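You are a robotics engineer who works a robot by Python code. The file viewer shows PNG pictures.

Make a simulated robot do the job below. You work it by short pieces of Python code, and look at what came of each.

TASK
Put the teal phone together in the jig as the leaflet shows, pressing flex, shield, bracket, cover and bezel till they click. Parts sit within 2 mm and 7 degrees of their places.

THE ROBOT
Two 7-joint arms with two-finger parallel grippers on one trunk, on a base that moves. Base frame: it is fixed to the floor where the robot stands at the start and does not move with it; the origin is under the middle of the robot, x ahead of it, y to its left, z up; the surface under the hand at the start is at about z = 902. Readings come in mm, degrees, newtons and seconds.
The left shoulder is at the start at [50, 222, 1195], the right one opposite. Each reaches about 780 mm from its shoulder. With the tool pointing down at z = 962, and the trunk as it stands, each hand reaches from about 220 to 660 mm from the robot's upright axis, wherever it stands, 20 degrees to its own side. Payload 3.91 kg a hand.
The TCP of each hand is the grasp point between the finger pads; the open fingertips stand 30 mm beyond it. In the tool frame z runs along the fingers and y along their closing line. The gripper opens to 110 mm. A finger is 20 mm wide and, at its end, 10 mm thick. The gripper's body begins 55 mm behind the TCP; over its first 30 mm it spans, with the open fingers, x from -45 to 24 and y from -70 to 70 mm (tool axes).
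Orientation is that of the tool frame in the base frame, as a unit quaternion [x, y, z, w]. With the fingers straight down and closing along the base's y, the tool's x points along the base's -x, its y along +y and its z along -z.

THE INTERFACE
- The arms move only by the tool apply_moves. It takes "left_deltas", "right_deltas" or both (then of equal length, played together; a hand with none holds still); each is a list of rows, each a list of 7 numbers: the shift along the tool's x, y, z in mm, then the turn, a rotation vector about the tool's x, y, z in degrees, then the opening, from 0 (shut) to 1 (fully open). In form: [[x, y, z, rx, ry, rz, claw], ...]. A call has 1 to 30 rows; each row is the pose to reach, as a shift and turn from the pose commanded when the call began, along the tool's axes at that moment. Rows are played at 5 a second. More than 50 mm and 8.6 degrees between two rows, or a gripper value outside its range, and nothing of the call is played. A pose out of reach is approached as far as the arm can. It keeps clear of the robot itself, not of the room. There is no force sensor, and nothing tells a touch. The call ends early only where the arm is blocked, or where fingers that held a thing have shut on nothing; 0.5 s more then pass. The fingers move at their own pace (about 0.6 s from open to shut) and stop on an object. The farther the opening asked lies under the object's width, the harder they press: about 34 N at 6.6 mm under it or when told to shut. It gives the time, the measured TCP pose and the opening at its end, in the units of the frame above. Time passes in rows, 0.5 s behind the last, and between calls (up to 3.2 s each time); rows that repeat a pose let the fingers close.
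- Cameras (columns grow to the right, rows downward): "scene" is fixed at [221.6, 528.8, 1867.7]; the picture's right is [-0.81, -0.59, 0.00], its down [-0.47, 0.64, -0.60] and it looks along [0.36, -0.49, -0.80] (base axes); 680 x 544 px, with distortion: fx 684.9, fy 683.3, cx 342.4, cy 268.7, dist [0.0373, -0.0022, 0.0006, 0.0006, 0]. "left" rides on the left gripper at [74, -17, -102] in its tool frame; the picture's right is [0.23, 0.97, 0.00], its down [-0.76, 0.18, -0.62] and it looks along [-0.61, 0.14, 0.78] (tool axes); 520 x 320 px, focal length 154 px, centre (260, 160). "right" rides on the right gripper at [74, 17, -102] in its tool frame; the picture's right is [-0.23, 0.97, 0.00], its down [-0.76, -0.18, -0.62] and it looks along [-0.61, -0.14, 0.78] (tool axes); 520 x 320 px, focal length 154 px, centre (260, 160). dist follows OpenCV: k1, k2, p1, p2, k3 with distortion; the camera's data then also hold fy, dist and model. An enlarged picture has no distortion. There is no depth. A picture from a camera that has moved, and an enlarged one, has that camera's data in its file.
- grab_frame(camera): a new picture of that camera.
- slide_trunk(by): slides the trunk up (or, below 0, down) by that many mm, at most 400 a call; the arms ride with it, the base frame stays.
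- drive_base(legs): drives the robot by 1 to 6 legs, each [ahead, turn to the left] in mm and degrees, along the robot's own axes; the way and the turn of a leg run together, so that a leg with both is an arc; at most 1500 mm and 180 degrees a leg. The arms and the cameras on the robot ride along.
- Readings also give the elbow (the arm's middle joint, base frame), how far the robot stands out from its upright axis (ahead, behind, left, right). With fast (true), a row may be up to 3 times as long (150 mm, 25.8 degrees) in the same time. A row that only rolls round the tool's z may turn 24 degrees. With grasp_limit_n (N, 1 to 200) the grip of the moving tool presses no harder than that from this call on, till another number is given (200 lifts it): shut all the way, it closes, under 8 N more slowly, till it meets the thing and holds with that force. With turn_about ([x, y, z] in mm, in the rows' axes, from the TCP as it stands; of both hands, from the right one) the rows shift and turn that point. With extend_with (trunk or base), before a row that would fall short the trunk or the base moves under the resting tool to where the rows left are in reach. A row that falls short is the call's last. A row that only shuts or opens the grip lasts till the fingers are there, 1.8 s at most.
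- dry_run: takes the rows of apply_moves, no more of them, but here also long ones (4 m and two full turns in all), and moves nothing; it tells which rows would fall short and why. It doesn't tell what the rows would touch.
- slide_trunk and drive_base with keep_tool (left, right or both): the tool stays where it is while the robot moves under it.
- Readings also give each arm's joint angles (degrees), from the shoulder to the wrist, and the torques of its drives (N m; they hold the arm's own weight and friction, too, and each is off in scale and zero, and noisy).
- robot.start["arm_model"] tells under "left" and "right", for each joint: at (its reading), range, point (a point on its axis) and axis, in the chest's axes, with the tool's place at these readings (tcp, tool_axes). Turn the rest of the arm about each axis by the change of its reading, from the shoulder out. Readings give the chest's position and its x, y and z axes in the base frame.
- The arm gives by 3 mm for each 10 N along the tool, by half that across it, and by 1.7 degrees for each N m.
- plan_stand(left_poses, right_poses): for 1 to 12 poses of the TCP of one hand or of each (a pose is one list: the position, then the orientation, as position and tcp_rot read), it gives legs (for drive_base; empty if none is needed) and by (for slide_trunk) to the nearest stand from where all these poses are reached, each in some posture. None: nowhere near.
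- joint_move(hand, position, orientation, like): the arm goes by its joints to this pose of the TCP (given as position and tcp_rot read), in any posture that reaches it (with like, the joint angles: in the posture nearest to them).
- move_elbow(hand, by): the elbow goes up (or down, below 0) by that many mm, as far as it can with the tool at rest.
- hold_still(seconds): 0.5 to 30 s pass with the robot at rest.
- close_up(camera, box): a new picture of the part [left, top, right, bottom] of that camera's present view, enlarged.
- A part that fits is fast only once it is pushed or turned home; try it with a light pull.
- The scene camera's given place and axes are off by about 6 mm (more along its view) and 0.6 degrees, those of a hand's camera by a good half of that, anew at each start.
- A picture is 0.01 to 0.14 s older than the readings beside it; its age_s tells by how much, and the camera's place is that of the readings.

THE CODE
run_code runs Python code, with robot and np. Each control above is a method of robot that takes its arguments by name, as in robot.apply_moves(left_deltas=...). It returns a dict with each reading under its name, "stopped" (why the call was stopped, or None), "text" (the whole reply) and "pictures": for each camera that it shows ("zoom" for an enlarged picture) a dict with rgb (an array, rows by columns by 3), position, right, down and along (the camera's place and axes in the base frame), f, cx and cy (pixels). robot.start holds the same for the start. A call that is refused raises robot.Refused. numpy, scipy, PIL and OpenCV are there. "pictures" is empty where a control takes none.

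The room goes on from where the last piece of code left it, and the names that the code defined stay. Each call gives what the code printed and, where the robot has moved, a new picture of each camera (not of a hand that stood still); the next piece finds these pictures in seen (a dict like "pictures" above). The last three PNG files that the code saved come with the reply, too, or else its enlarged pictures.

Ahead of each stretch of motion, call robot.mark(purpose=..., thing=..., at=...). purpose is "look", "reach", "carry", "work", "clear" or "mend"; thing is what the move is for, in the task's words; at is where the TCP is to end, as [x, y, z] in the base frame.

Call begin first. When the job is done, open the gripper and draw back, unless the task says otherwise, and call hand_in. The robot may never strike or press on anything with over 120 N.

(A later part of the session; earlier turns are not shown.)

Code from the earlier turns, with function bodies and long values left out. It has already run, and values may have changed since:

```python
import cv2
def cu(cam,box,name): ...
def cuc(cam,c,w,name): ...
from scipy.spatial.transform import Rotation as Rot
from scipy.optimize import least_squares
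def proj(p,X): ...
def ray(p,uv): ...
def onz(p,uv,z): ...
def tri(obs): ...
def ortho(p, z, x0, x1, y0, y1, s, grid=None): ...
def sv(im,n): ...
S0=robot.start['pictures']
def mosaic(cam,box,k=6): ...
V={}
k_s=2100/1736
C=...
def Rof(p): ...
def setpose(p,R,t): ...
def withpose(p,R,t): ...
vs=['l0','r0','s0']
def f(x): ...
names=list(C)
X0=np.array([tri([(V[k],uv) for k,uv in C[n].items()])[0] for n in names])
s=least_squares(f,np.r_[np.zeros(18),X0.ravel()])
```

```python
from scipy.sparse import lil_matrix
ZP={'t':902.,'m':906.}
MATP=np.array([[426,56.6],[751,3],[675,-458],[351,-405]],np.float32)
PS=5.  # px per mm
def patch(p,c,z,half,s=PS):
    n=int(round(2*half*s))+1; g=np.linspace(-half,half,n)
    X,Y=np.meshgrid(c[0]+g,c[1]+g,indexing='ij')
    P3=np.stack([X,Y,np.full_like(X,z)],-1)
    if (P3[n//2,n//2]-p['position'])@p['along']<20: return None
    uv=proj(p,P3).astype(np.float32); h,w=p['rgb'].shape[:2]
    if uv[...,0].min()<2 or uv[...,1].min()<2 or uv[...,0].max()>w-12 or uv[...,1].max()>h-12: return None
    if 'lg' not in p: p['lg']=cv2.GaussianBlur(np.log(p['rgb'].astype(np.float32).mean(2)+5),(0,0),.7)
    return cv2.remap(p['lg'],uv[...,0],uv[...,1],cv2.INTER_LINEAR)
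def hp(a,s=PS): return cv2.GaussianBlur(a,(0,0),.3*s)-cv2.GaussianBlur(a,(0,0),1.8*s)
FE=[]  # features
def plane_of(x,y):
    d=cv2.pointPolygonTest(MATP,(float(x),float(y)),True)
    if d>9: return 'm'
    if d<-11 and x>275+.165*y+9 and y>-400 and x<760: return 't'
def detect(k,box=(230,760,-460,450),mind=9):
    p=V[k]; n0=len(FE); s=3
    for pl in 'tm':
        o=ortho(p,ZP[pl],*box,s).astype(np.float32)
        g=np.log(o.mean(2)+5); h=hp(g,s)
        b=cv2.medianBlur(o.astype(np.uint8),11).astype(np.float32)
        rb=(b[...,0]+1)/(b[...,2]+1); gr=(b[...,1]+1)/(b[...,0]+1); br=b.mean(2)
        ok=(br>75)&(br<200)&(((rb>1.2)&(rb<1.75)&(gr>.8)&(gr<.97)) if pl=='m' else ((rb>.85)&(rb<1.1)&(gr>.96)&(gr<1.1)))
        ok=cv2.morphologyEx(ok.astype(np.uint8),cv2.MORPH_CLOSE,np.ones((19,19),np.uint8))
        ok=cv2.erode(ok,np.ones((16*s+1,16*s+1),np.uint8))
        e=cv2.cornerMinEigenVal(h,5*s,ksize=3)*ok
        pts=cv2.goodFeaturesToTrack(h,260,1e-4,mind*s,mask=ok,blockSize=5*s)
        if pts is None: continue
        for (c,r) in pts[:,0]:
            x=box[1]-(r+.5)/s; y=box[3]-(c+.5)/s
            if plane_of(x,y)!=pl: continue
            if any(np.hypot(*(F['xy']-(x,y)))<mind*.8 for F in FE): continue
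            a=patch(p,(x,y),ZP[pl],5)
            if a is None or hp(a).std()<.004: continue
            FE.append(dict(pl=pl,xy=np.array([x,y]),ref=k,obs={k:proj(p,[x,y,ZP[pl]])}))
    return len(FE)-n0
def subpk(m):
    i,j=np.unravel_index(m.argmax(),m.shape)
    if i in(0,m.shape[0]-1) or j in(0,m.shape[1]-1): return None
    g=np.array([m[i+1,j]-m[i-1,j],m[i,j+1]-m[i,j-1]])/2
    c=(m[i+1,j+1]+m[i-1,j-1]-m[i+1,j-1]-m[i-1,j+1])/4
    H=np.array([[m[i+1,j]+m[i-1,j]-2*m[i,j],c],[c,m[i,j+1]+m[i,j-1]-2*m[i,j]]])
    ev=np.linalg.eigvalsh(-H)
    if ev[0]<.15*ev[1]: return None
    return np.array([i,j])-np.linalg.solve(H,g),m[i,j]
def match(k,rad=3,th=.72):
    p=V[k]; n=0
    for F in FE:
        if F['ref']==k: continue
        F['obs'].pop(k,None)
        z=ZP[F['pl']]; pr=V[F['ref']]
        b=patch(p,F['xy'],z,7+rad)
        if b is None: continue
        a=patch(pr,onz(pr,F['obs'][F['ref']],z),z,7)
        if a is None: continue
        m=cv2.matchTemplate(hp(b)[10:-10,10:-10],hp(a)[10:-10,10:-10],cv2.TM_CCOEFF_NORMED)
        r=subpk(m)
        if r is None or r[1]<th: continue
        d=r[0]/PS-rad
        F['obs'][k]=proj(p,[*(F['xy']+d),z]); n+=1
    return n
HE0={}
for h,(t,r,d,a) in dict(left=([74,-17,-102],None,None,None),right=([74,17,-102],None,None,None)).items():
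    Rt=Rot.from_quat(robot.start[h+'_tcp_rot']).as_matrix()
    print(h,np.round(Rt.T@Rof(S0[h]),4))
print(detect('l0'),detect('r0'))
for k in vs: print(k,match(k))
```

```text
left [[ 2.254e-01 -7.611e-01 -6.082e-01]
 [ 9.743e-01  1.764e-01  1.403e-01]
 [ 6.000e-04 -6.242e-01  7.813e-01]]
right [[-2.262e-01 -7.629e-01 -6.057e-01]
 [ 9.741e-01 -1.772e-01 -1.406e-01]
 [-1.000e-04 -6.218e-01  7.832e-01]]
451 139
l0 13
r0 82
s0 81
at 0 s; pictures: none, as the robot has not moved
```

```python
def T4(R,t):
    T=np.eye(4); T[:3,:3]=R; T[:3,3]=t; return T
def dT(d): return T4(Rot.from_rotvec(np.radians(d[3:6])).as_matrix(),d[:3])
def Tcam(p): return T4(Rof(p),p['position'])
def Tread(r,h): return T4(Rot.from_quat(r[h+'_tcp_rot']).as_matrix(),r[h+'_position'])
def diff(A,B): return np.r_[A[:3,3]-B[:3,3],np.degrees(Rot.from_matrix(A[:3,:3]@B[:3,:3].T).as_rotvec())]
inv=np.linalg.inv
for h,sg in(('left',-1),('right',1)):
    al=np.array([-.6068,-.1408*sg,.7823]); al/=np.linalg.norm(al); ri=np.cross(al,[0,0,1]); ri/=np.linalg.norm(ri)
    HE0[h]=T4(np.stack([ri,np.cross(al,ri),al],1),[74,17*sg,-102])
HE={h:HE0[h].copy() for h in HE0}
V['l0']['tool']=Tread(robot.start,'left'); V['r0']['tool']=Tread(robot.start,'right')
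PT={}  # free 3D points
def BA(vs,verbose=True,sp=.7,sr=.12):
    fs=[F for F in FE if sum(k in vs for k in F['obs'])>=2]
    ns=[n for n in C if sum(k in vs for k in C[n])>=2 and n not in('leaf','t1')]
    X0=np.array([tri([(V[k],uv) for k,uv in C[n].items() if k in vs])[0] for n in ns])
    nv=len(vs); o_he=6*nv; o_z=o_he+12; o_f=o_z+2; o_p=o_f+2*len(fs)
    T0=[Tcam(V[k]) for k in vs]
    ob=[]
    for i,k in enumerate(vs):
        ii=[j for j,F in enumerate(fs) if k in F['obs']]; jj=[j for j,n in enumerate(ns) if k in C[n]]
        ob.append((np.array(ii+[len(fs)+j for j in jj],int),np.array([fs[j]['obs'][k] for j in ii]+[C[ns[j]][k] for j in jj],float)))
    ism=np.array([F['pl']=='m' for F in fs])
    def pose(x,i):
        d=x[6*i:6*i+6]; return T4(dT(d)[:3,:3]@T0[i][:3,:3],T0[i][:3,3]+d[:3])
    def pts(x): return np.r_[np.c_[x[o_f:o_p].reshape(-1,2),np.where(ism,x[o_z+1],x[o_z])],x[o_p:].reshape(-1,3)]
    def fun(x):
        X=pts(x); r=[]
        he={'left':HE0['left']@dT(x[o_he:o_he+6]),'right':HE0['right']@dT(x[o_he+6:o_he+12])}
        for i,k in enumerate(vs):
            T=pose(x,i); q=withpose(V[k],T[:3,:3],T[:3,3])
            e=(proj(q,X[ob[i][0]])-ob[i][1])/.4
            n=np.linalg.norm(e,axis=1,keepdims=True)+1e-9
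            r.append((e*np.sqrt(4*np.log1p(n*n/4))/n).ravel())
            if V[k]['cam']=='scene': r.append(diff(T,T4(*V[k]['nom']))/[8,8,8,.6,.6,.6]); r.append(np.zeros(6))
            else:
                h=V[k]['cam']; Tt=T@inv(he[h])
                r.append(diff(Tt,V[k]['tool'])/[sp,sp,sp,sr,sr,sr]); r.append(diff(Tt@HE0[h],T4(*V[k]['nom']))/[1,1,1,.2,.2,.2])
        r.append(x[o_he:o_z]/([2.5]*3+[.3]*3+[2.5]*3+[.3]*3)); r.append([(x[o_z]-902)/1.5])
        return np.concatenate(r)
    x0=np.r_[np.zeros(6*nv),[v for h in('left','right') for v in diff(inv(HE0[h])@HE[h],np.eye(4))],ZP['t'],ZP['m'],np.array([F['xy'] for F in fs]).ravel(),X0.ravel()]
    m=len(fun(x0)); Sp=lil_matrix((m,len(x0))); r=0
    for i in range(nv):
        for j in ob[i][0]:
            Sp[r:r+2,6*i:6*i+6]=1
            if j<len(fs): Sp[r:r+2,o_f+2*j:o_f+2*j+2]=1; Sp[r:r+2,o_z:o_z+2]=1
            else: a=o_p+3*(j-len(fs)); Sp[r:r+2,a:a+3]=1
            r+=2
        Sp[r:r+12,6*i:6*i+6]=1; Sp[r:r+12,o_he:o_z]=1; r+=12
    Sp[r:,o_he:o_z+2]=1
    from scipy.optimize._numdiff import approx_derivative,group_columns
    import scipy.sparse as ss, scipy.sparse.linalg as sl
    gr=group_columns(Sp); x=x0; lam=1e-6
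    for it in range(40):
        e=fun(x); J=ss.csr_matrix(approx_derivative(fun,x,method='2-point',abs_step=1e-5,sparsity=(Sp,gr)))
        Hh=(J.T@J).tocsc(); g=J.T@e
        while True:
            dx=-sl.spsolve(Hh+lam*ss.diags(Hh.diagonal()+1e-6),g); e2=fun(x+dx)
            if e2@e2<=e@e or lam>1e3: break
            lam*=10
        x=x+dx; lam=max(lam/30,1e-12)
        if e@e-e2@e2<1e-3: break
    for i,k in enumerate(vs):
        T=pose(x,i); setpose(V[k],T[:3,:3],T[:3,3])
    HE['left']=HE0['left']@dT(x[o_he:o_he+6]); HE['right']=HE0['right']@dT(x[o_he+6:o_z])
    ZP['t'],ZP['m']=x[o_z:o_f]; X=pts(x)
    for F in FE: F['xy']=onz(V[F['ref']],F['obs'][F['ref']],ZP[F['pl']])[:2]
    for F,Xi in zip(fs,X): F['xy']=Xi[:2].copy(); F['good']=all(np.linalg.norm(proj(V[k],Xi)-uv)<1.2 for k,uv in F['obs'].items() if k in vs)
    for n,Xi in zip(ns,X[len(fs):]): PT[n]=Xi
    if verbose:
        print('it',it,'ZP',ZP,'nf',len(fs))
        for h in HE: print(h,'HE',np.round(diff(HE[h],HE0[h]),2))
        for i,k in enumerate(vs):
            e=np.linalg.norm(proj(V[k],X[ob[i][0]])-ob[i][1],axis=1)
            print(k,len(e),'med',np.round(np.median(e),2),'out',(e>1.5).sum(),np.round(diff(Tcam(V[k])@inv(HE[V[k]['cam']]),V[k]['tool']),2) if 'tool' in V[k] else np.round(diff(Tcam(V[k]),T4(*V[k]['nom'])),2))
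np.set_printoptions(suppress=True,linewidth=160,precision=3)
BA(vs)
for k in vs: print(k,match(k,rad=2))
BA(vs)
for n in PT: print(n,np.round(PT[n],1))
```

```text
it 18 ZP {'t': np.float64(902.0861740620281), 'm': np.float64(908.0922077442787)} nf 141
left HE [ 0.01  1.11 -0.16  0.26 -0.41  0.18]
right HE [-0.18 -0.73  0.37  0.02  0.28 -0.29]
l0 131 med 0.1 out 0 [ 0.07 -0.63 -0.4  -0.01 -0.08 -0.01]
r0 130 med 0.11 out 2 [-0.03 -0.07  0.04  0.01  0.05  0.03]
s0 89 med 0.11 out 3 [-0.98 -3.44 -0.08  0.16  0.24 -0.54]
l0 14
r0 83
s0 85
it 14 ZP {'t': np.float64(902.0866581283807), 'm': np.float64(908.0864012877466)} nf 145
left HE [ 0.01  1.12 -0.16  0.26 -0.41  0.18]
right HE [-0.18 -0.73  0.37  0.02  0.28 -0.29]
l0 134 med 0.1 out 0 [ 0.07 -0.63 -0.4  -0.01 -0.08 -0.01]
r0 133 med 0.11 out 2 [-0.03 -0.07  0.04  0.01  0.05  0.03]
s0 93 med 0.11 out 4 [-0.97 -3.47 -0.05  0.16  0.24 -0.54]
matc [426.5  56.6 905.9]
scrFR [528.5 137.8 918.3]
scrNR [345.1 168.  918.6]
scrNL [361.7 268.4 918.9]
ycam [ 519.2 -194.3  913.1]
rcam [ 441.5 -342.7  913.1]
bz1 [ 535.3 -414.   910.8]
bz2 [ 555.2 -414.2  910.2]
t2 [392.5 -91.8 902.2]
t3 [372.   24.7 901.9]
m1 [ 646.  -266.5  908. ]
m2 [ 556.4 -359.5  908.1]
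t4 [443.9 136.4 902. ]
at 0 s; pictures: none, as the robot has not moved
```

```python
def crop(k,c,w,h=None,z=None,lines=(),gam=1.,ticks=True):
    p=V[k] if isinstance(k,str) else k
    if len(c)==3: c=proj(p,c)
    h=h or w; z=z or 700/w
    x0,y0=int(c[0]-w/2),int(c[1]-h/2)
    M=np.array([[z,0,(.5-x0)*z-.5],[0,z,(.5-y0)*z-.5]])
    im=cv2.warpAffine(p['rgb'],M,(int(w*z),int(h*z)),flags=cv2.INTER_CUBIC)
    if gam!=1: im=(255*(im/255.)**gam).astype(np.uint8)
    for L in lines:
        col=(255,0,0)
        if isinstance(L,tuple): L,col=L
        L=np.asarray(L,float); uv=proj(p,L) if L.shape[-1]==3 else L
        uv=np.round((uv.reshape(-1,2)@M[:,:2].T+M[:,2])*16).astype(np.int32)
        if len(uv)==1: cv2.circle(im,tuple(int(a) for a in uv[0]),40,col,1,cv2.LINE_AA,4)
        else: cv2.polylines(im,[uv],False,col,1,cv2.LINE_AA,4)
    if ticks:
        st=10 if z>=5 else 20 if z>=2.5 else 50 if z>=1 else 100
        for u in range((x0//st+1)*st,x0+w,st):
            a=int((u+.5-x0)*z); cv2.line(im,(a,0),(a,6),(0,255,255),1); cv2.putText(im,str(u),(a-14,18),0,.38,(0,255,255),1)
            for v in range((y0//st+1)*st,y0+h,st): im[min(int((v+.5-y0)*z),im.shape[0]-1),min(a,im.shape[1]-1)]=(0,255,255)
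        for v in range((y0//st+1)*st,y0+h,st):
            a=int((v+.5-y0)*z); cv2.line(im,(0,a),(6,a),(0,255,255),1); cv2.putText(im,str(v),(8,a+4),0,.38,(0,255,255),1)
    return im
def hs(*a): return np.concatenate(a,1)
sv(hs(crop('l0',(1690,690),130,gam=.6),crop('r0',(1810,690),130,gam=.6)),'a')
sv(hs(crop('s0',(445,1605),130,gam=.6),crop('s0',(228,1805),150,gam=.6)),'b')
sv(hs(crop('l0',(1930,220),130,gam=.6),crop('l0',(2120,335),130,gam=.6)),'c')
```

```text
at 0 s; pictures: a.png, b.png, c.png
```

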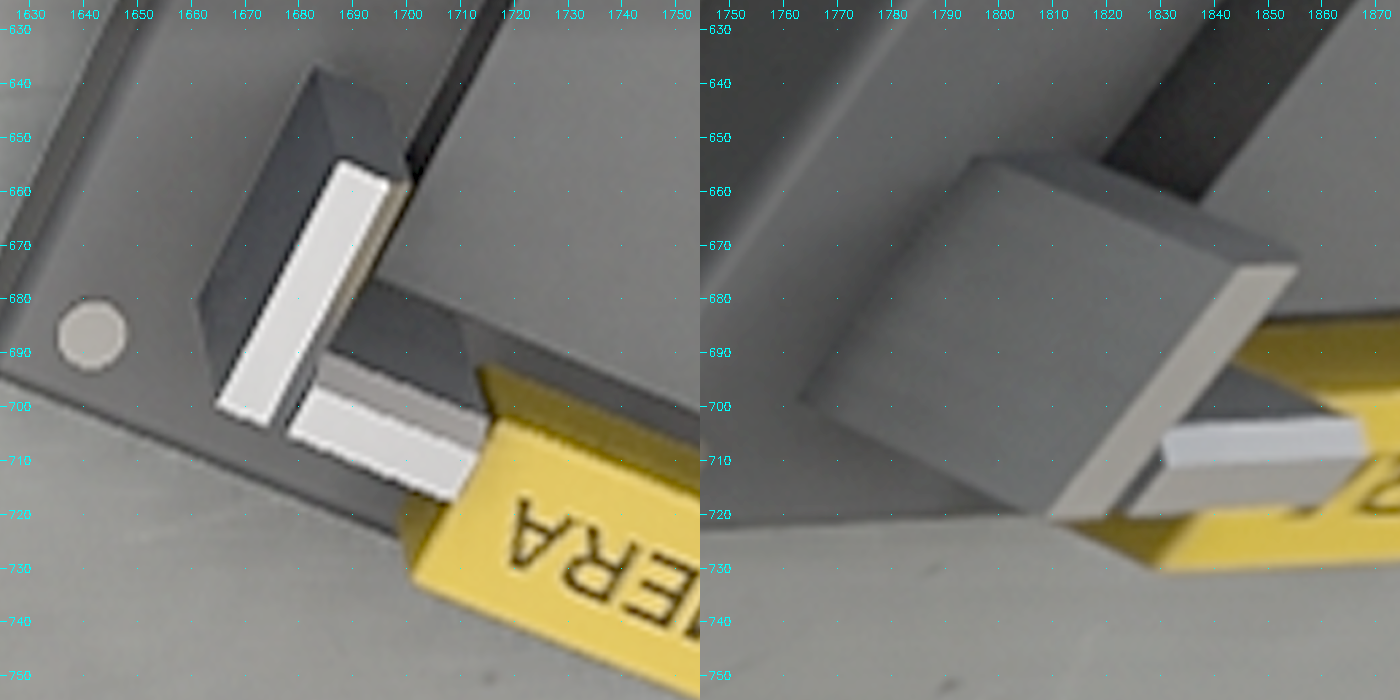

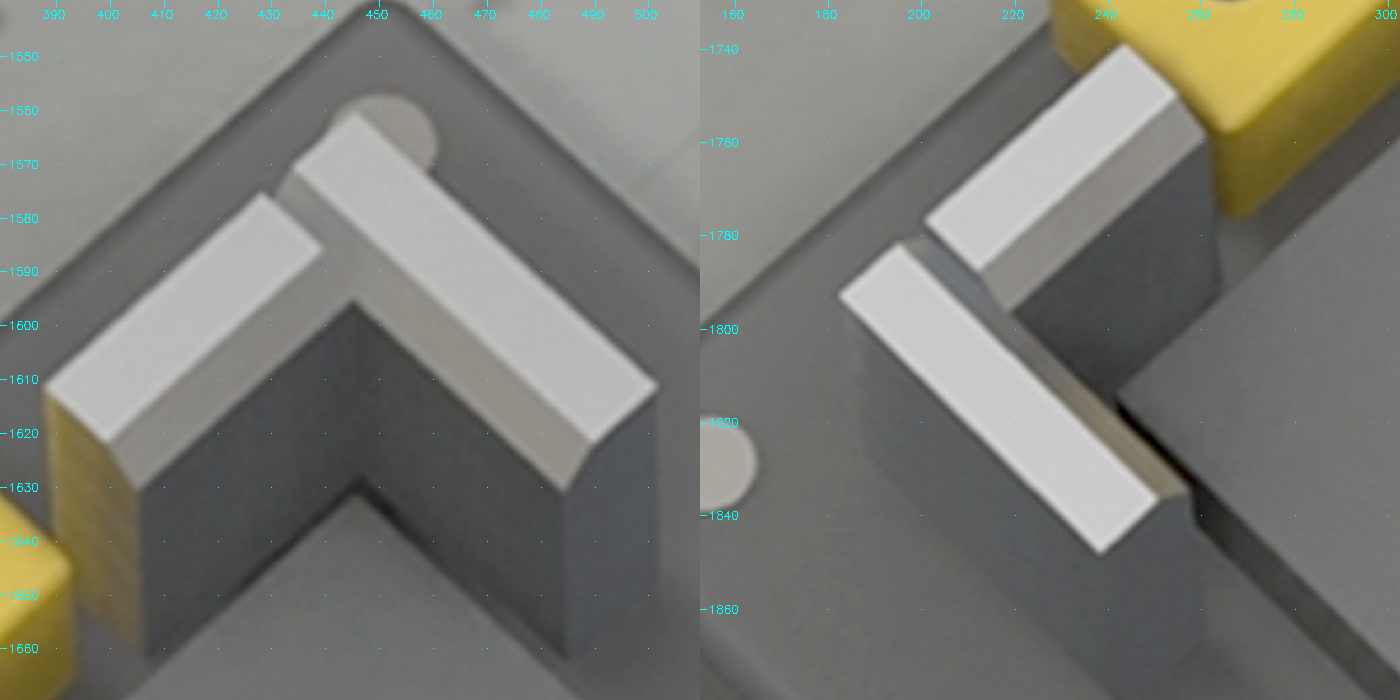

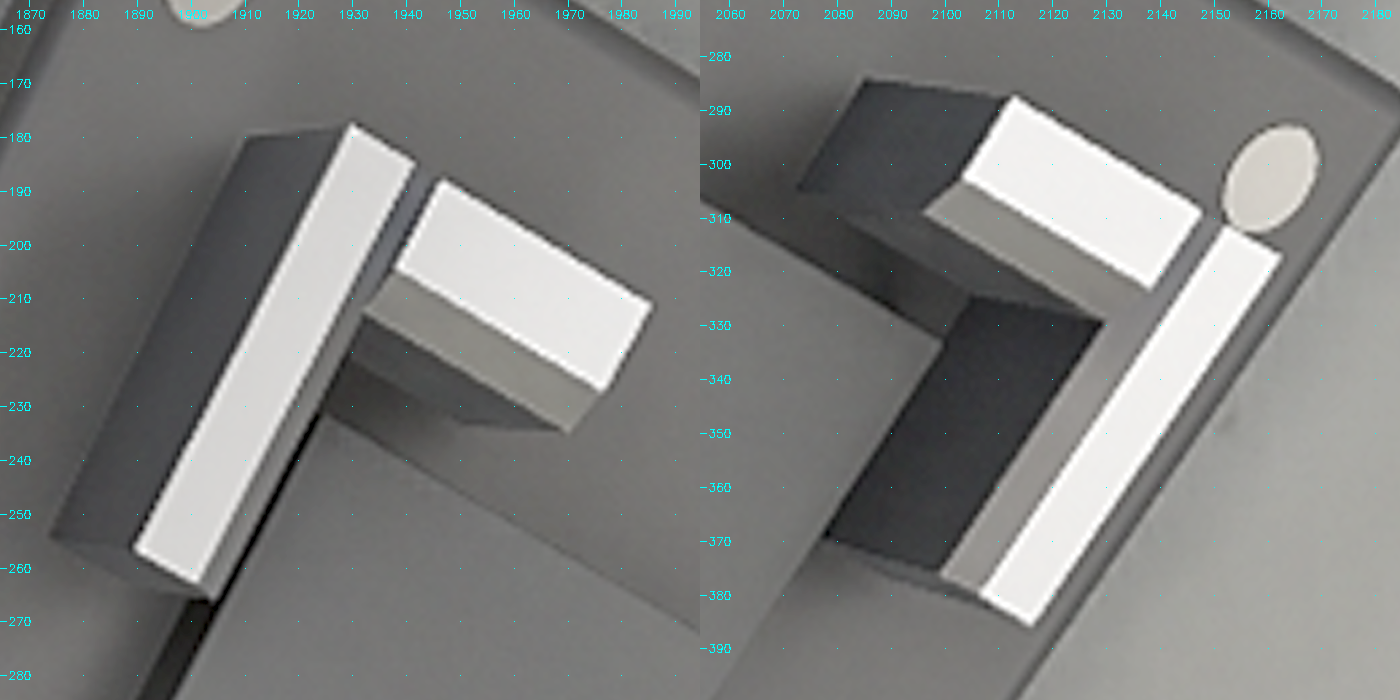

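```python
def T_(**o):
    X,r=tri([(V[k],uv) for k,uv in o.items()]); print(np.round(X,2),r); return X
g1=T_(l0=(1687.5,654),r0=(1844.5,674),s0=(501.7,1611))
g2=T_(l0=(1697,658),r0=(1855.7,673.5),s0=(489.7,1621.7))
g3=T_(l0=(1664.5,700),r0=(1808.5,721),s0=(446,1560.3))
g4=T_(l0=(1674,704),r0=(1820,720.3),s0=(434,1570.3))
g5=T_(l0=(1701,658.5),s0=(484.5,1631))
g6=T_(l0=(1685,689.5),s0=(445,1595.5))
g7=T_(l0=(1713.5,709),r0=(1868,708.5),s0=(399.5,1621.5))
g8=T_(l0=(1715.5,702),r0=(1866,701.5),s0=(405,1630.5))
print('inner corners'); 
zc=g8[2]
cs=[onz(V['l0'],(1932,212.5),zc),onz(V['l0'],(2129.5,329.5),zc),onz(V['s0'],(219,1796.5),zc),onz(V['s0'],(445,1595.5),zc)]
print(np.array(cs),np.mean(cs,0),[np.linalg.norm(cs[i]-cs[i-1]) for i in range(4)],np.degrees(np.arctan2(*(cs[3]-cs[0])[1::-1])))
def Rz(a): return Rot.from_euler('z',a,degrees=True).as_matrix()
def TO(o): return T4(Rz(o['a'])@Rot.from_rotvec(np.radians([o.get('rx',0),o.get('ry',0),0])).as_matrix(),[o['x'],o['y'],o['z']])
def ap(T,X): return np.asarray(X,float)@T[:3,:3].T+T[:3,3]
def rect(o,dz=0):
    l,w=o['L']/2,o['W']/2
    return ap(TO(o),[[l,w,dz],[l,-w,dz],[-l,-w,dz],[-l,w,dz],[l,w,dz]])
def redges(o):
    r=rect(o); return dict(F=(r[0],r[1]),R=(r[1],r[2]),N=(r[2],r[3]),L=(r[3],r[0]))
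def efind(p,A,B,rad,t0=.1,t1=.9,seg=10,thr=2.,near=.5):
    a,b=proj(p,A+(B-A)*t0),proj(p,A+(B-A)*t1); L=np.linalg.norm(b-a); d=(b-a)/L; n=np.array([-d[1],d[0]])
    ns=int(np.clip(L/seg,2,40)); m=max(3,int(L/ns))
    ts=(np.arange(ns*m)+.5)/(ns*m)*L; rs=np.arange(-rad-1,rad+1.01,.25)
    uv=(a+ts[:,None,None]*d+rs[None,:,None]*n).astype(np.float32)
    h,w=p['rgb'].shape[:2]
    ok=((uv[...,0]>1)&(uv[...,1]>1)&(uv[...,0]<w-2)&(uv[...,1]<h-2)).reshape(ns,-1).all(1)
    if 'fl' not in p: p['fl']=p['rgb'].astype(np.float32)
    pr=cv2.remap(p['fl'],uv[...,0],uv[...,1],cv2.INTER_CUBIC).reshape(ns,m,len(rs),3).mean(1)
    from scipy.ndimage import gaussian_filter1d
    g=np.linalg.norm(gaussian_filter1d(pr,2,axis=1,order=1,mode='nearest'),axis=2)*4
    out=[]
    for i in range(ns):
        if not ok[i]: continue
        gi=g[i]; pk=[j for j in range(3,len(rs)-3) if gi[j]>=gi[j-1] and gi[j]>gi[j+1] and gi[j]>thr]
        if not pk: continue
        mx=max(gi[j] for j in pk); j=min([j for j in pk if gi[j]>=near*mx],key=lambda j:abs(rs[j]))
        r=rs[j]+.25*.5*(gi[j-1]-gi[j+1])/(gi[j-1]-2*gi[j]+gi[j+1])
        out.append(a+d*L*(i+.5)/ns+n*r)
    return np.array(out).reshape(-1,2)
def efit(o,use,free='x y a',rads=(5,3,2),edges=redges,verbose=True,**kw):
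    # use: {view: 'FRNL' or [name or (name,t0,t1)]}
    o=dict(o); fr=free.split()
    for rad in rads:
        E=edges(o); D=[]
        for k,es in use.items():
            for e in es:
                e=(e,.12,.88) if isinstance(e,str) else e
                q=efind(V[k],*E[e[0]],rad,e[1],e[2],**kw)
                if len(q): D.append((k,e[0],q))
        def res(x,split=False):
            E=edges({**o,**dict(zip(fr,x))}); r=[]
            for k,e,q in D:
                a,b=proj(V[k],np.array(E[e])); d=(b-a)/np.linalg.norm(b-a); r.append((q-a)@[-d[1],d[0]])
            return r if split else np.concatenate(r)
        x0=np.array([o.get(n,0.) for n in fr])
        s=least_squares(lambda d:np.r_[res(x0+d),d*.01],np.zeros(len(fr)),loss='cauchy',f_scale=.3 if rad==rads[-1] else 1.)
        o.update({n:float(v) for n,v in zip(fr,x0+s.x)})
    if verbose:
        print({k:round(v,2) for k,v in o.items()})
        print('   ',' '.join(f"{k}.{e}:{len(q)}/{np.median(r):.1f}/{np.median(np.abs(r)):.1f}" for (k,e,q),r in zip(D,res(x0+s.x,True))))
    return o
c=np.mean(cs,0)
bed=efit(dict(x=c[0],y=c[1],z=926,a=-9.3,L=159,W=73),{'l0':'FRNL','r0':'FRL','s0':['F',('L',.45,.85),('R',.12,.3)]},'x y z a L W')
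sv(hs(crop('l0',[c[0],c[1],926],700,lines=[rect(bed)],gam=.6),crop('s0',[c[0],c[1],926],900,z=7/9,lines=[rect(bed)],gam=.6)),'a')
```

```text
[504.07 147.96 937.93] [0.1  0.02 0.09]
[504.77 152.09 937.92] [0.12 0.04 0.09]
[523.92 144.72 938.12] [0.15 0.04 0.14]
[524.57 148.88 938.31] [0.15 0.11 0.05]
[505.09 154.11 935.92] [0.07 0.07]
[518.88 151.91 935.76] [0.04 0.04]
[523.17 165.21 937.94] [0.1  0.12 0.05]
[521.18 165.57 935.72] [0.12 0.06 0.14]
inner corners
[[358.534 178.511 935.722]
 [371.194 254.166 935.722]
 [531.475 227.414 935.722]
 [518.93  151.883 935.722]] [445.033 202.994 935.722] [np.float64(162.591251673877), np.float64(76.70694477403613), np.float64(162.4982856989349), np.float64(76.56597981112517)] -9.42586140169552
{'x': 445.64, 'y': 203.95, 'z': 924.95, 'a': -8.94, 'L': 160.25, 'W': 70.44}
    l0.F:11/-0.7/0.7 l0.R:38/-1.1/1.1 l0.N:4/0.2/0.4 l0.L:37/1.3/1.3 r0.F:11/2.2/2.2 r0.R:40/1.3/1.3 r0.L:20/0.1/0.3 s0.F:20/0.2/0.4 s0.L:25/-0.9/0.9
at 0 s; pictures: a.png
```

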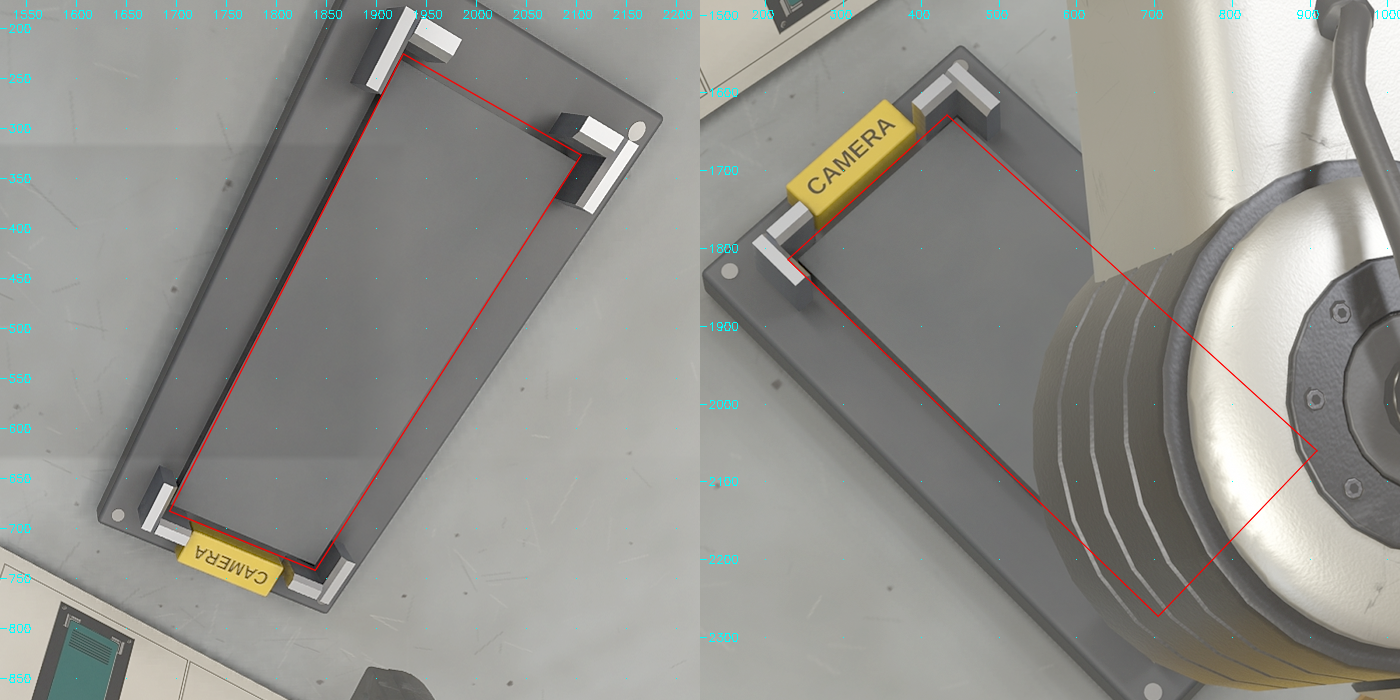

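```python
bed=efit(dict(x=c[0],y=c[1],z=926,a=-9.4,L=156,W=70),{'l0':'FRNL','r0':'FRL','s0':['F',('L',.45,.85),('R',.12,.3)]},'x y z a L W')
O={}
def fit(n,x,y,z,a,L,W,use,free='x y z a L W',**kw):
    print(n,end=' '); O[n]=efit(dict(x=x,y=y,z=z,a=a,L=L,W=W),use,free,**kw)
print('cover',onz(V['l0'],[(823,107),(1085,224),(1055,675),(855,606)],917).mean(0))
print('batt',onz(V['r0'],[(817,609),(966,602),(942,781),(810,788)],920).mean(0))
print('frame',onz(V['l0'],[(1187,277),(1413,379),(1311,772)],922))
print('main',onz(V['s0'],np.array([(298,738),(399,659),(487,730),(387,812)])*k_s,917))
print('shield',onz(V['r0'],[(609,976),(703,976),(703,1036),(613,1038)],917))
print('sub',onz(V['l0'],[(283,628),(357,647),(397,733),(322,713)],909.5))
print('brk',onz(V['r0'],[(602,820),(653,809),(695,918),(646,930)],909))
print('bez',onz(V['r0'],[(478,917),(516,912),(540,973),(501,979)],910))
print('spk',onz(V['r0'],[(680,632),(742,644),(726,700),(666,687)],912))
print('flex',onz(V['r0'],[(490,682),(510,681),(545,885),(528,886)],918))
```

```text
{'x': 445.06, 'y': 203.0, 'z': 925.87, 'a': -9.4, 'L': 155.52, 'W': 69.78}
    l0.F:11/-0.0/0.0 l0.R:37/-0.0/0.1 l0.N:15/0.0/0.1 l0.L:36/0.1/0.1 r0.F:13/-0.4/0.4 r0.R:40/-0.0/0.0 r0.L:21/-0.2/0.2 s0.F:20/0.1/0.1 s0.L:25/-0.0/0.1 s0.R:10/0.1/0.1
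cover [ 494.875 -130.102  917.   ]
batt [ 442.432 -213.89   920.   ]
frame [[427.158 -46.206 922.   ]
 [438.837  29.361 922.   ]
 [598.572   4.086 922.   ]]
main [[678.367 -22.35  917.   ]
 [670.361 -71.264 917.   ]
 [626.667 -63.669 917.   ]
 [634.272 -14.813 917.   ]]
shield [[ 571.232 -366.201  917.   ]
 [ 582.188 -317.939  917.   ]
 [ 626.905 -326.778  917.   ]
 [ 617.373 -376.071  917.   ]]
sub [[ 636.632 -423.229  909.5  ]
 [ 638.874 -397.353  909.5  ]
 [ 680.268 -402.145  909.5  ]
 [ 676.893 -429.715  909.5  ]]
brk [[ 480.678 -346.073  909.   ]
 [ 480.032 -321.249  909.   ]
 [ 549.003 -315.254  909.   ]
 [ 551.266 -341.536  909.   ]]
bez [[ 523.055 -422.797  910.   ]
 [ 524.215 -402.875  910.   ]
 [ 567.19  -403.64   910.   ]
 [ 566.745 -425.44   910.   ]]
spk [[ 397.716 -290.812  912.   ]
 [ 408.342 -267.113  912.   ]
 [ 431.496 -277.977  912.   ]
 [ 419.983 -301.618  912.   ]]
flex [[ 398.849 -371.588  918.   ]
 [ 400.263 -363.37   918.   ]
 [ 505.266 -380.82   918.   ]
 [ 504.023 -389.047  918.   ]]
at 0 s; pictures: none, as the robot has not moved
```

```python
fit('cover',495,-129,917,-9.4,160,74,{'l0':'FRNL','r0':['N',('R',.1,.3),('F',.5,.9)],'s0':['N',('R',.4,.9),('L',.1,.5)]},rads=(8,4,2))
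fit('batt',442.4,-213.9,920,-9.4,80,58,{'l0':['F',('R',.1,.8)],'r0':'FL','s0':['N',('R',.3,.9)]},rads=(5,3,2))
fit('main',652.4,-43,917,-9.4,44,49.5,{'l0':[('F',.1,.6),'L',('N',.5,.9)],'s0':'FRNL'})
fit('shield',599.4,-346.7,917,-9.4,46,49.6,{'l0':'FRNL','r0':'FRNL','s0':[('N',.1,.9)]})
fit('sub',658.2,-413.1,909.5,-8,41,26,{'l0':'FRNL','r0':'N','s0':[('N',.1,.9),('R',.4,.9)]})
fit('brk',515.2,-331,909,4.3,70,25.5,{'l0':'FRNL','r0':'FRNL','s0':'FRNL'})
fit('bez',545.3,-413.9,910,-1,42,20.5,{'l0':'FR','r0':'FR','s0':'FRN'})
fit('spk',414.4,-284.4,912,-25,25,26,{'r0':'FRL','s0':'NR','l0':[('F',.3,.9)]})
fit('flex',452.1,-376.2,918,-9.4,106.5,8.3,{'l0':['F',('R',.1,.5),('L',.6,.9)],'r0':'FRNL','s0':'FRNL'})
fit('ycam',519.2,-194.3,913,0,19,19,{'l0':'FRNL','r0':'FRNL','s0':'FRNL'},rads=(3,2,2))
fit('rcam',441.5,-342.7,913,0,15,15,{'l0':'FRNL','r0':'FRNL','s0':'FRNL'},rads=(3,2,2))
def show(ns,ks,size=400,name='a',m=1.5,gam=.75):
    rows=[]
    for n in ns:
        o=O[n] if isinstance(n,str) else n; row=[]
        for k in ks:
            uv=proj(V[k],rect(o)); w=int(np.ptp(uv,axis=0).max()*m)
            row.append(cv2.resize(crop(k,(uv.min(0)+uv.max(0))/2,w,z=size/w,lines=[rect(o)],gam=gam),(size,size)))
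        rows.append(hs(*row))
    sv(np.concatenate(rows,0),name)
show(['ycam','rcam','spk'],vs,name='a'); show(['sub','brk','bez'],vs,name='b'); show(['main','shield','batt'],vs,name='c')
```

```text
cover {'x': 494.8, 'y': -130.33, 'z': 917.1, 'a': -9.23, 'L': 161.93, 'W': 75.98}
    l0.F:15/-0.0/0.0 l0.R:38/0.0/0.1 l0.N:21/0.1/0.1 l0.L:34/0.0/0.1 r0.N:15/0.2/0.2 r0.R:5/-0.0/0.0 r0.F:6/0.1/0.1 s0.N:17/-0.2/0.2 s0.R:27/-0.0/0.0 s0.L:22/0.0/0.0
batt {'x': 442.09, 'y': -214.01, 'z': 920.73, 'a': -9.24, 'L': 80.69, 'W': 57.08}
    l0.F:15/-0.0/0.0 l0.R:23/0.0/0.0 r0.F:9/0.0/0.0 r0.L:13/-0.0/0.0 s0.N:12/0.0/0.0 s0.R:16/-0.0/0.1
main {'x': 652.73, 'y': -43.16, 'z': 916.86, 'a': -9.17, 'L': 44.01, 'W': 48.97}
    l0.F:5/0.2/0.2 l0.L:5/-0.3/0.3 l0.N:4/-0.2/0.2 s0.F:11/-0.0/0.0 s0.R:10/0.0/0.1 s0.N:11/0.0/0.0 s0.L:10/0.0/0.0
shield {'x': 600.12, 'y': -347.7, 'z': 916.01, 'a': -9.18, 'L': 44.73, 'W': 49.84}
    l0.F:11/0.0/0.0 l0.R:8/-0.0/0.0 l0.N:12/-0.1/0.1 l0.L:8/-0.0/0.0 r0.F:6/-0.1/0.1 r0.R:4/1.5/1.5 r0.N:7/0.1/0.1 r0.L:4/0.1/0.1 s0.N:10/0.0/0.0
sub {'x': 658.97, 'y': -414.87, 'z': 908.28, 'a': -8.13, 'L': 41.69, 'W': 26.07}
    l0.F:5/0.0/0.0 l0.R:7/-0.1/0.1 l0.N:5/-0.1/0.1 l0.L:7/-0.0/0.1 r0.N:3/-0.0/0.0 s0.N:5/0.1/0.1 s0.R:5/0.1/0.1
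brk {'x': 515.37, 'y': -331.12, 'z': 908.98, 'a': 5.15, 'L': 69.99, 'W': 26.04}
    l0.F:5/-0.0/0.0 l0.R:20/-0.0/0.0 l0.N:6/0.1/0.1 l0.L:20/0.0/0.0 r0.F:3/0.3/0.3 r0.R:8/0.0/0.0 r0.N:4/-0.7/0.7 r0.L:8/-0.0/0.0 s0.F:4/-0.0/0.0 s0.R:16/0.0/0.0 s0.N:4/-0.1/0.1 s0.L:17/-1.5/1.5
bez {'x': 545.9, 'y': -413.64, 'z': 910.35, 'a': 0.93, 'L': 42.55, 'W': 20.43}
    l0.F:4/-0.0/0.0 l0.R:12/0.0/0.0 r0.F:2/0.4/0.4 r0.R:4/0.1/0.1 s0.F:3/-0.1/0.1 s0.R:9/-0.1/0.1 s0.N:3/-0.1/0.1
spk {'x': 414.76, 'y': -284.93, 'z': 911.32, 'a': -27.15, 'L': 24.66, 'W': 26.93}
    r0.F:4/0.2/0.2 r0.R:4/-0.0/0.0 r0.L:4/-0.0/0.0 s0.N:6/-0.0/0.0 s0.R:5/-0.0/0.0 l0.F:8/-0.0/0.0
flex {'x': 452.6, 'y': -376.15, 'z': 916.57, 'a': -9.29, 'L': 108.1, 'W': 7.99}
    l0.F:2/-0.0/0.0 l0.R:18/-0.1/0.1 l0.L:13/0.1/0.1 r0.F:2/-0.4/0.4 r0.R:15/-0.2/0.2 r0.N:2/-0.0/0.2 r0.L:15/-0.0/0.0 s0.F:2/0.2/0.2 s0.R:25/0.1/0.1 s0.N:2/-0.1/0.6 s0.L:25/-0.1/0.1
ycam {'x': 519.08, 'y': -194.52, 'z': 912.25, 'a': -1.11, 'L': 19.02, 'W': 18.43}
    l0.F:4/0.0/0.0 l0.R:4/0.0/0.0 l0.N:4/-0.0/0.0 l0.L:4/-0.0/0.0 r0.F:3/0.2/0.2 r0.R:2/0.0/0.0 r0.N:3/-0.2/0.2 r0.L:2/-0.8/0.8 s0.F:3/-0.1/0.1 s0.R:4/-0.0/0.0 s0.N:3/0.1/0.1 s0.L:4/0.1/0.1
rcam {'x': 441.77, 'y': -343.31, 'z': 912.13, 'a': -0.08, 'L': 14.96, 'W': 14.38}
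    l0.F:4/-0.1/0.1 l0.R:5/-0.1/0.1 l0.N:4/0.1/0.1 l0.L:5/-0.1/0.1 r0.F:2/0.3/0.3 r0.R:2/0.1/0.1 r0.N:2/-0.4/0.4 r0.L:2/-1.1/1.1 s0.F:2/0.2/0.2 s0.R:3/0.2/0.2 s0.N:2/-0.0/0.0 s0.L:3/0.2/0.2
at 0 s; pictures: a.png, b.png, c.png
```

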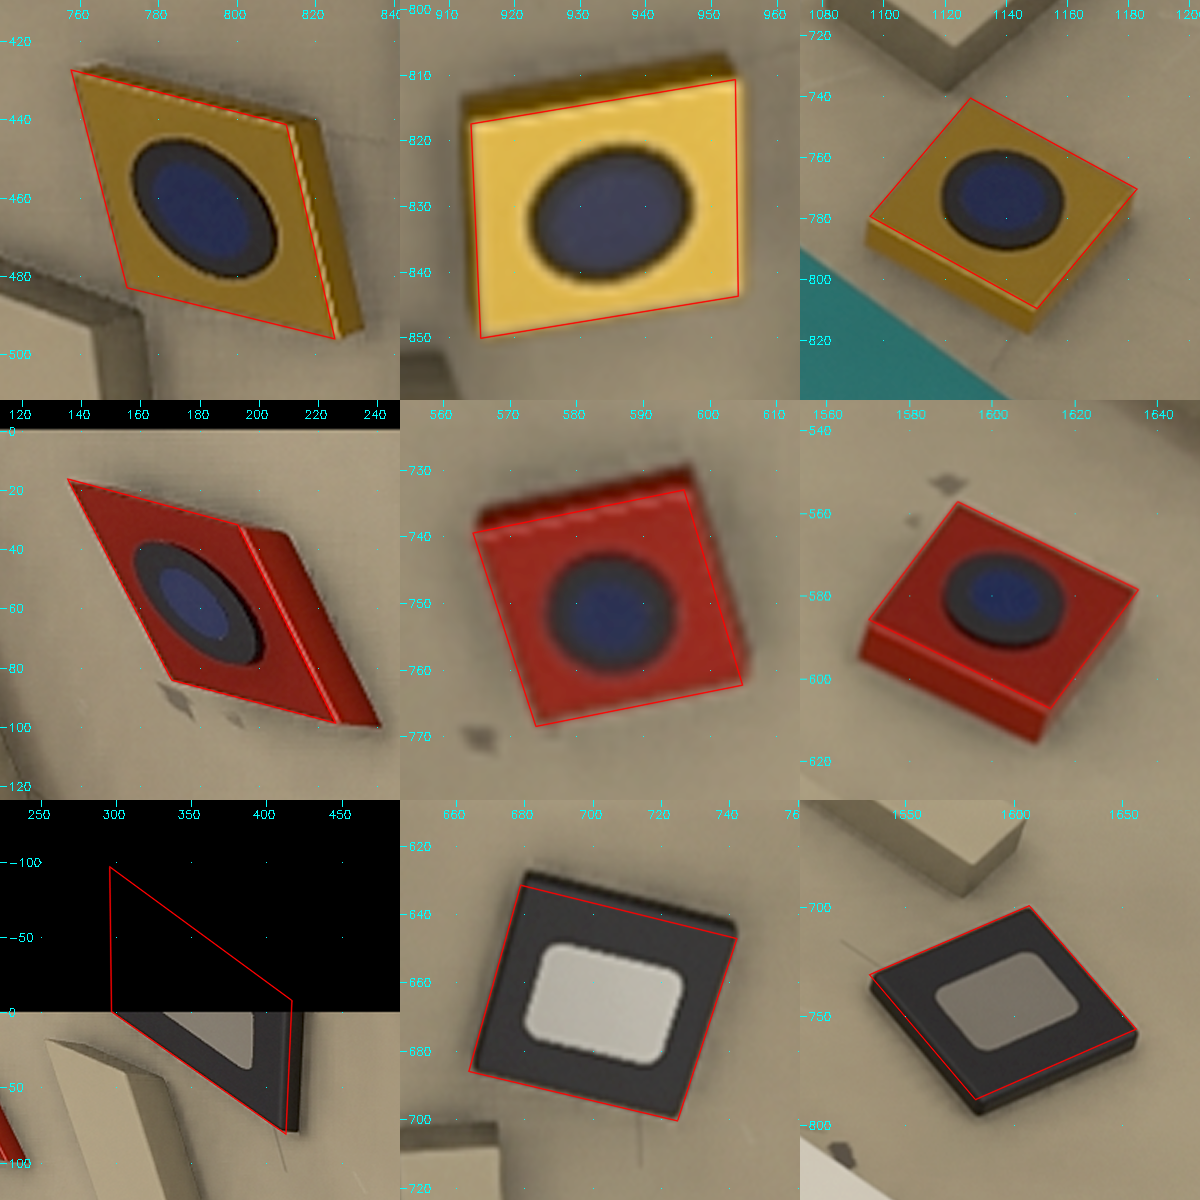

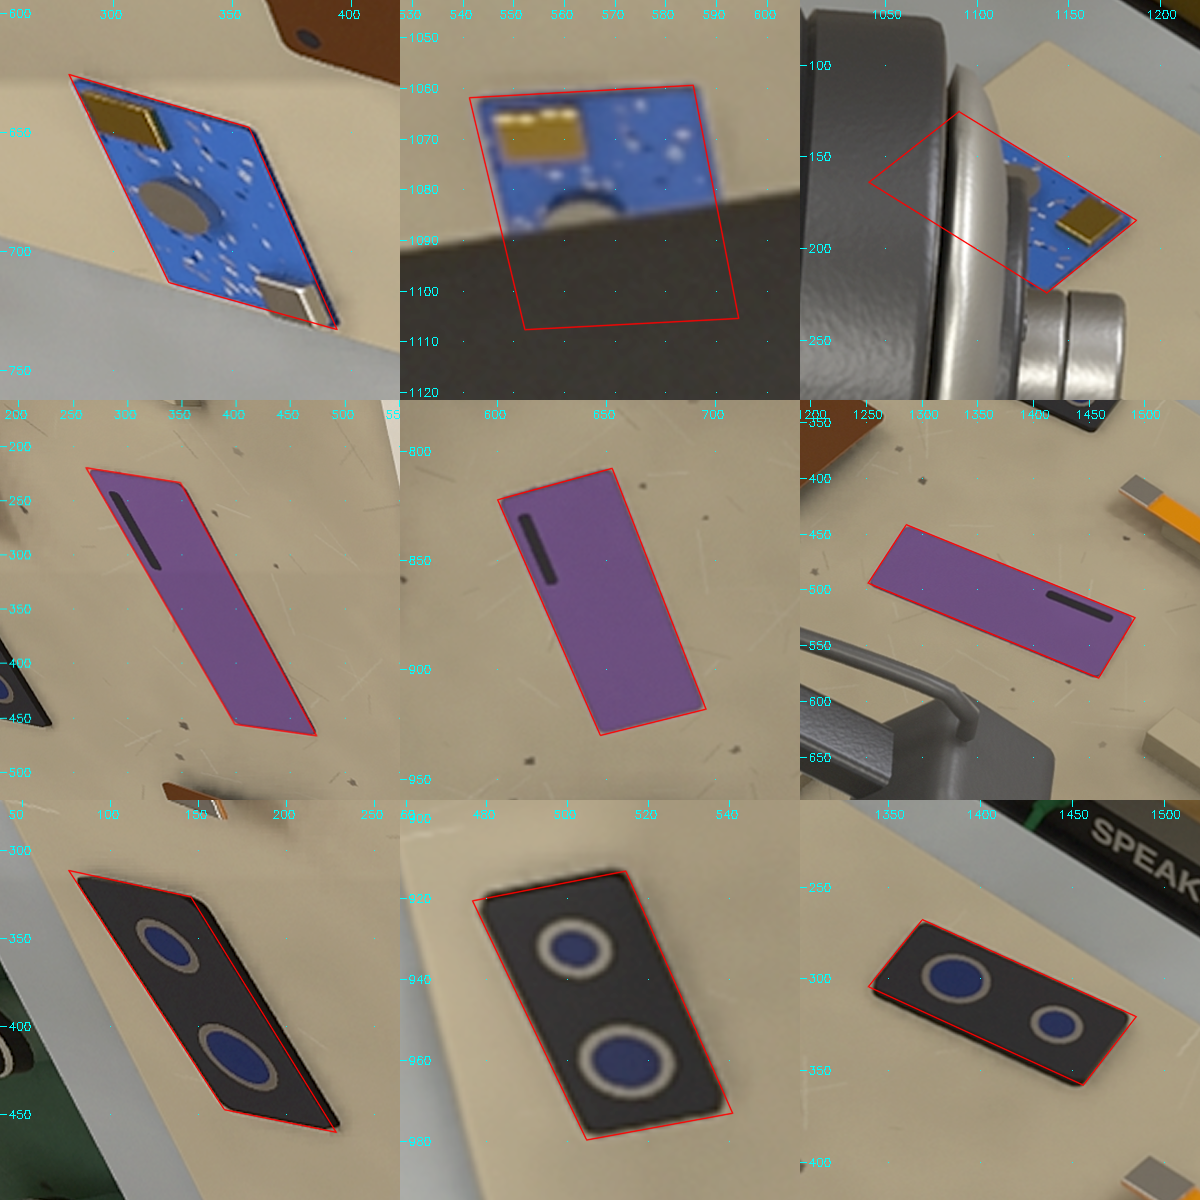

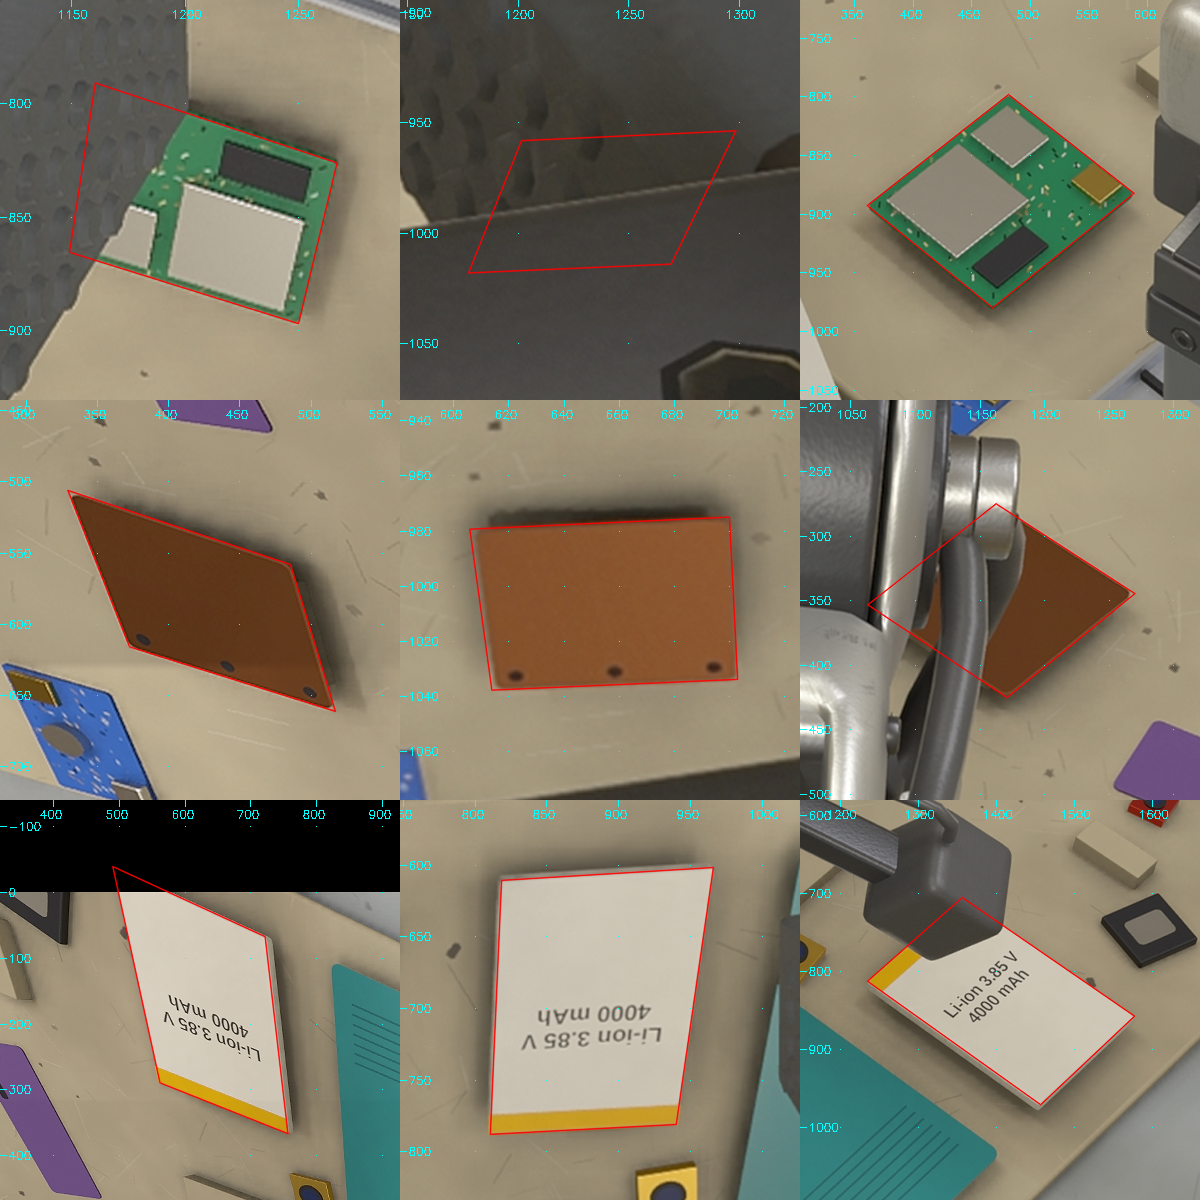

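```python
sv(hs(crop('l0',(1290,700),170,gam=.7),crop('l0',(1225,345),170,gam=.7)),'a')
sv(hs(crop('s0',(590,1080),150,gam=.7),crop('s0',(1095,1265),170,gam=.7)),'b')
sv(hs(crop('r0',(1355,615),140,gam=.7),crop('r0',(1475,610),140,gam=.7)),'c')
```

```text
Traceback (most recent call last):
  File "code20", line 3, in <module>
    sv(hs(crop('s0',(590,1080),150,gam=.7),crop('s0',(1095,1265),170,gam=.7)),'b')
       ~~^^^^^^^^^^^^^^^^^^^^^^^^^^^^^^^^^^^^^^^^^^^^^^^^^^^^^^^^^^^^^^^^^^^^
  File "code16", line 25, in hs
    def hs(*a): return np.concatenate(a,1)
                       ~~~~~~~~~~~~~~^^^^^
ValueError: all the input array dimensions except for the concatenation axis must match exactly, but along dimension 0, the array at index 0 has size 700 and the array at index 1 has size 699
at 0 s; pictures: a.png
```

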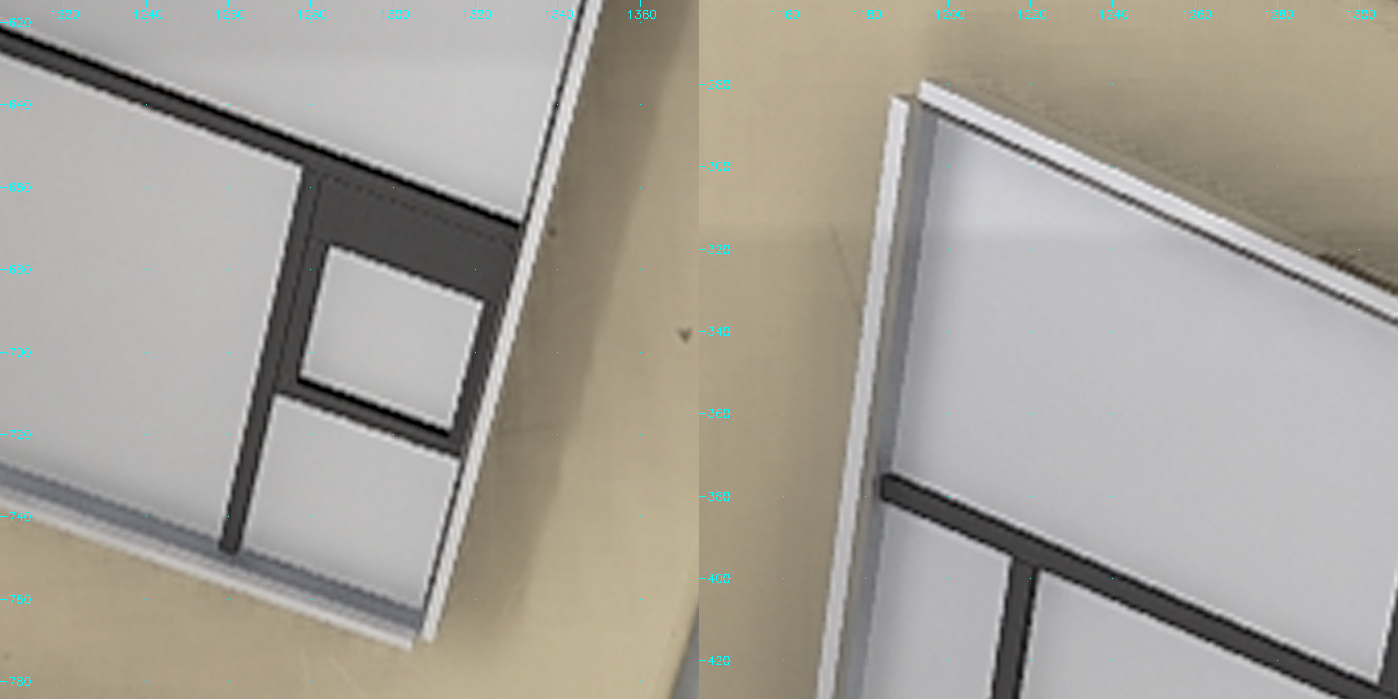

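```python
def hs(*a):
    H=max(i.shape[0] for i in a); return np.concatenate([np.pad(i,((0,H-i.shape[0]),(0,0),(0,0))) for i in a],1)
sv(hs(crop('s0',(590,1080),150,gam=.7),crop('s0',(1095,1265),170,gam=.7)),'b')
sv(hs(crop('r0',(1355,615),140,gam=.7),crop('r0',(1475,610),140,gam=.7)),'c')
```

```text
at 0 s; pictures: b.png, c.png
```

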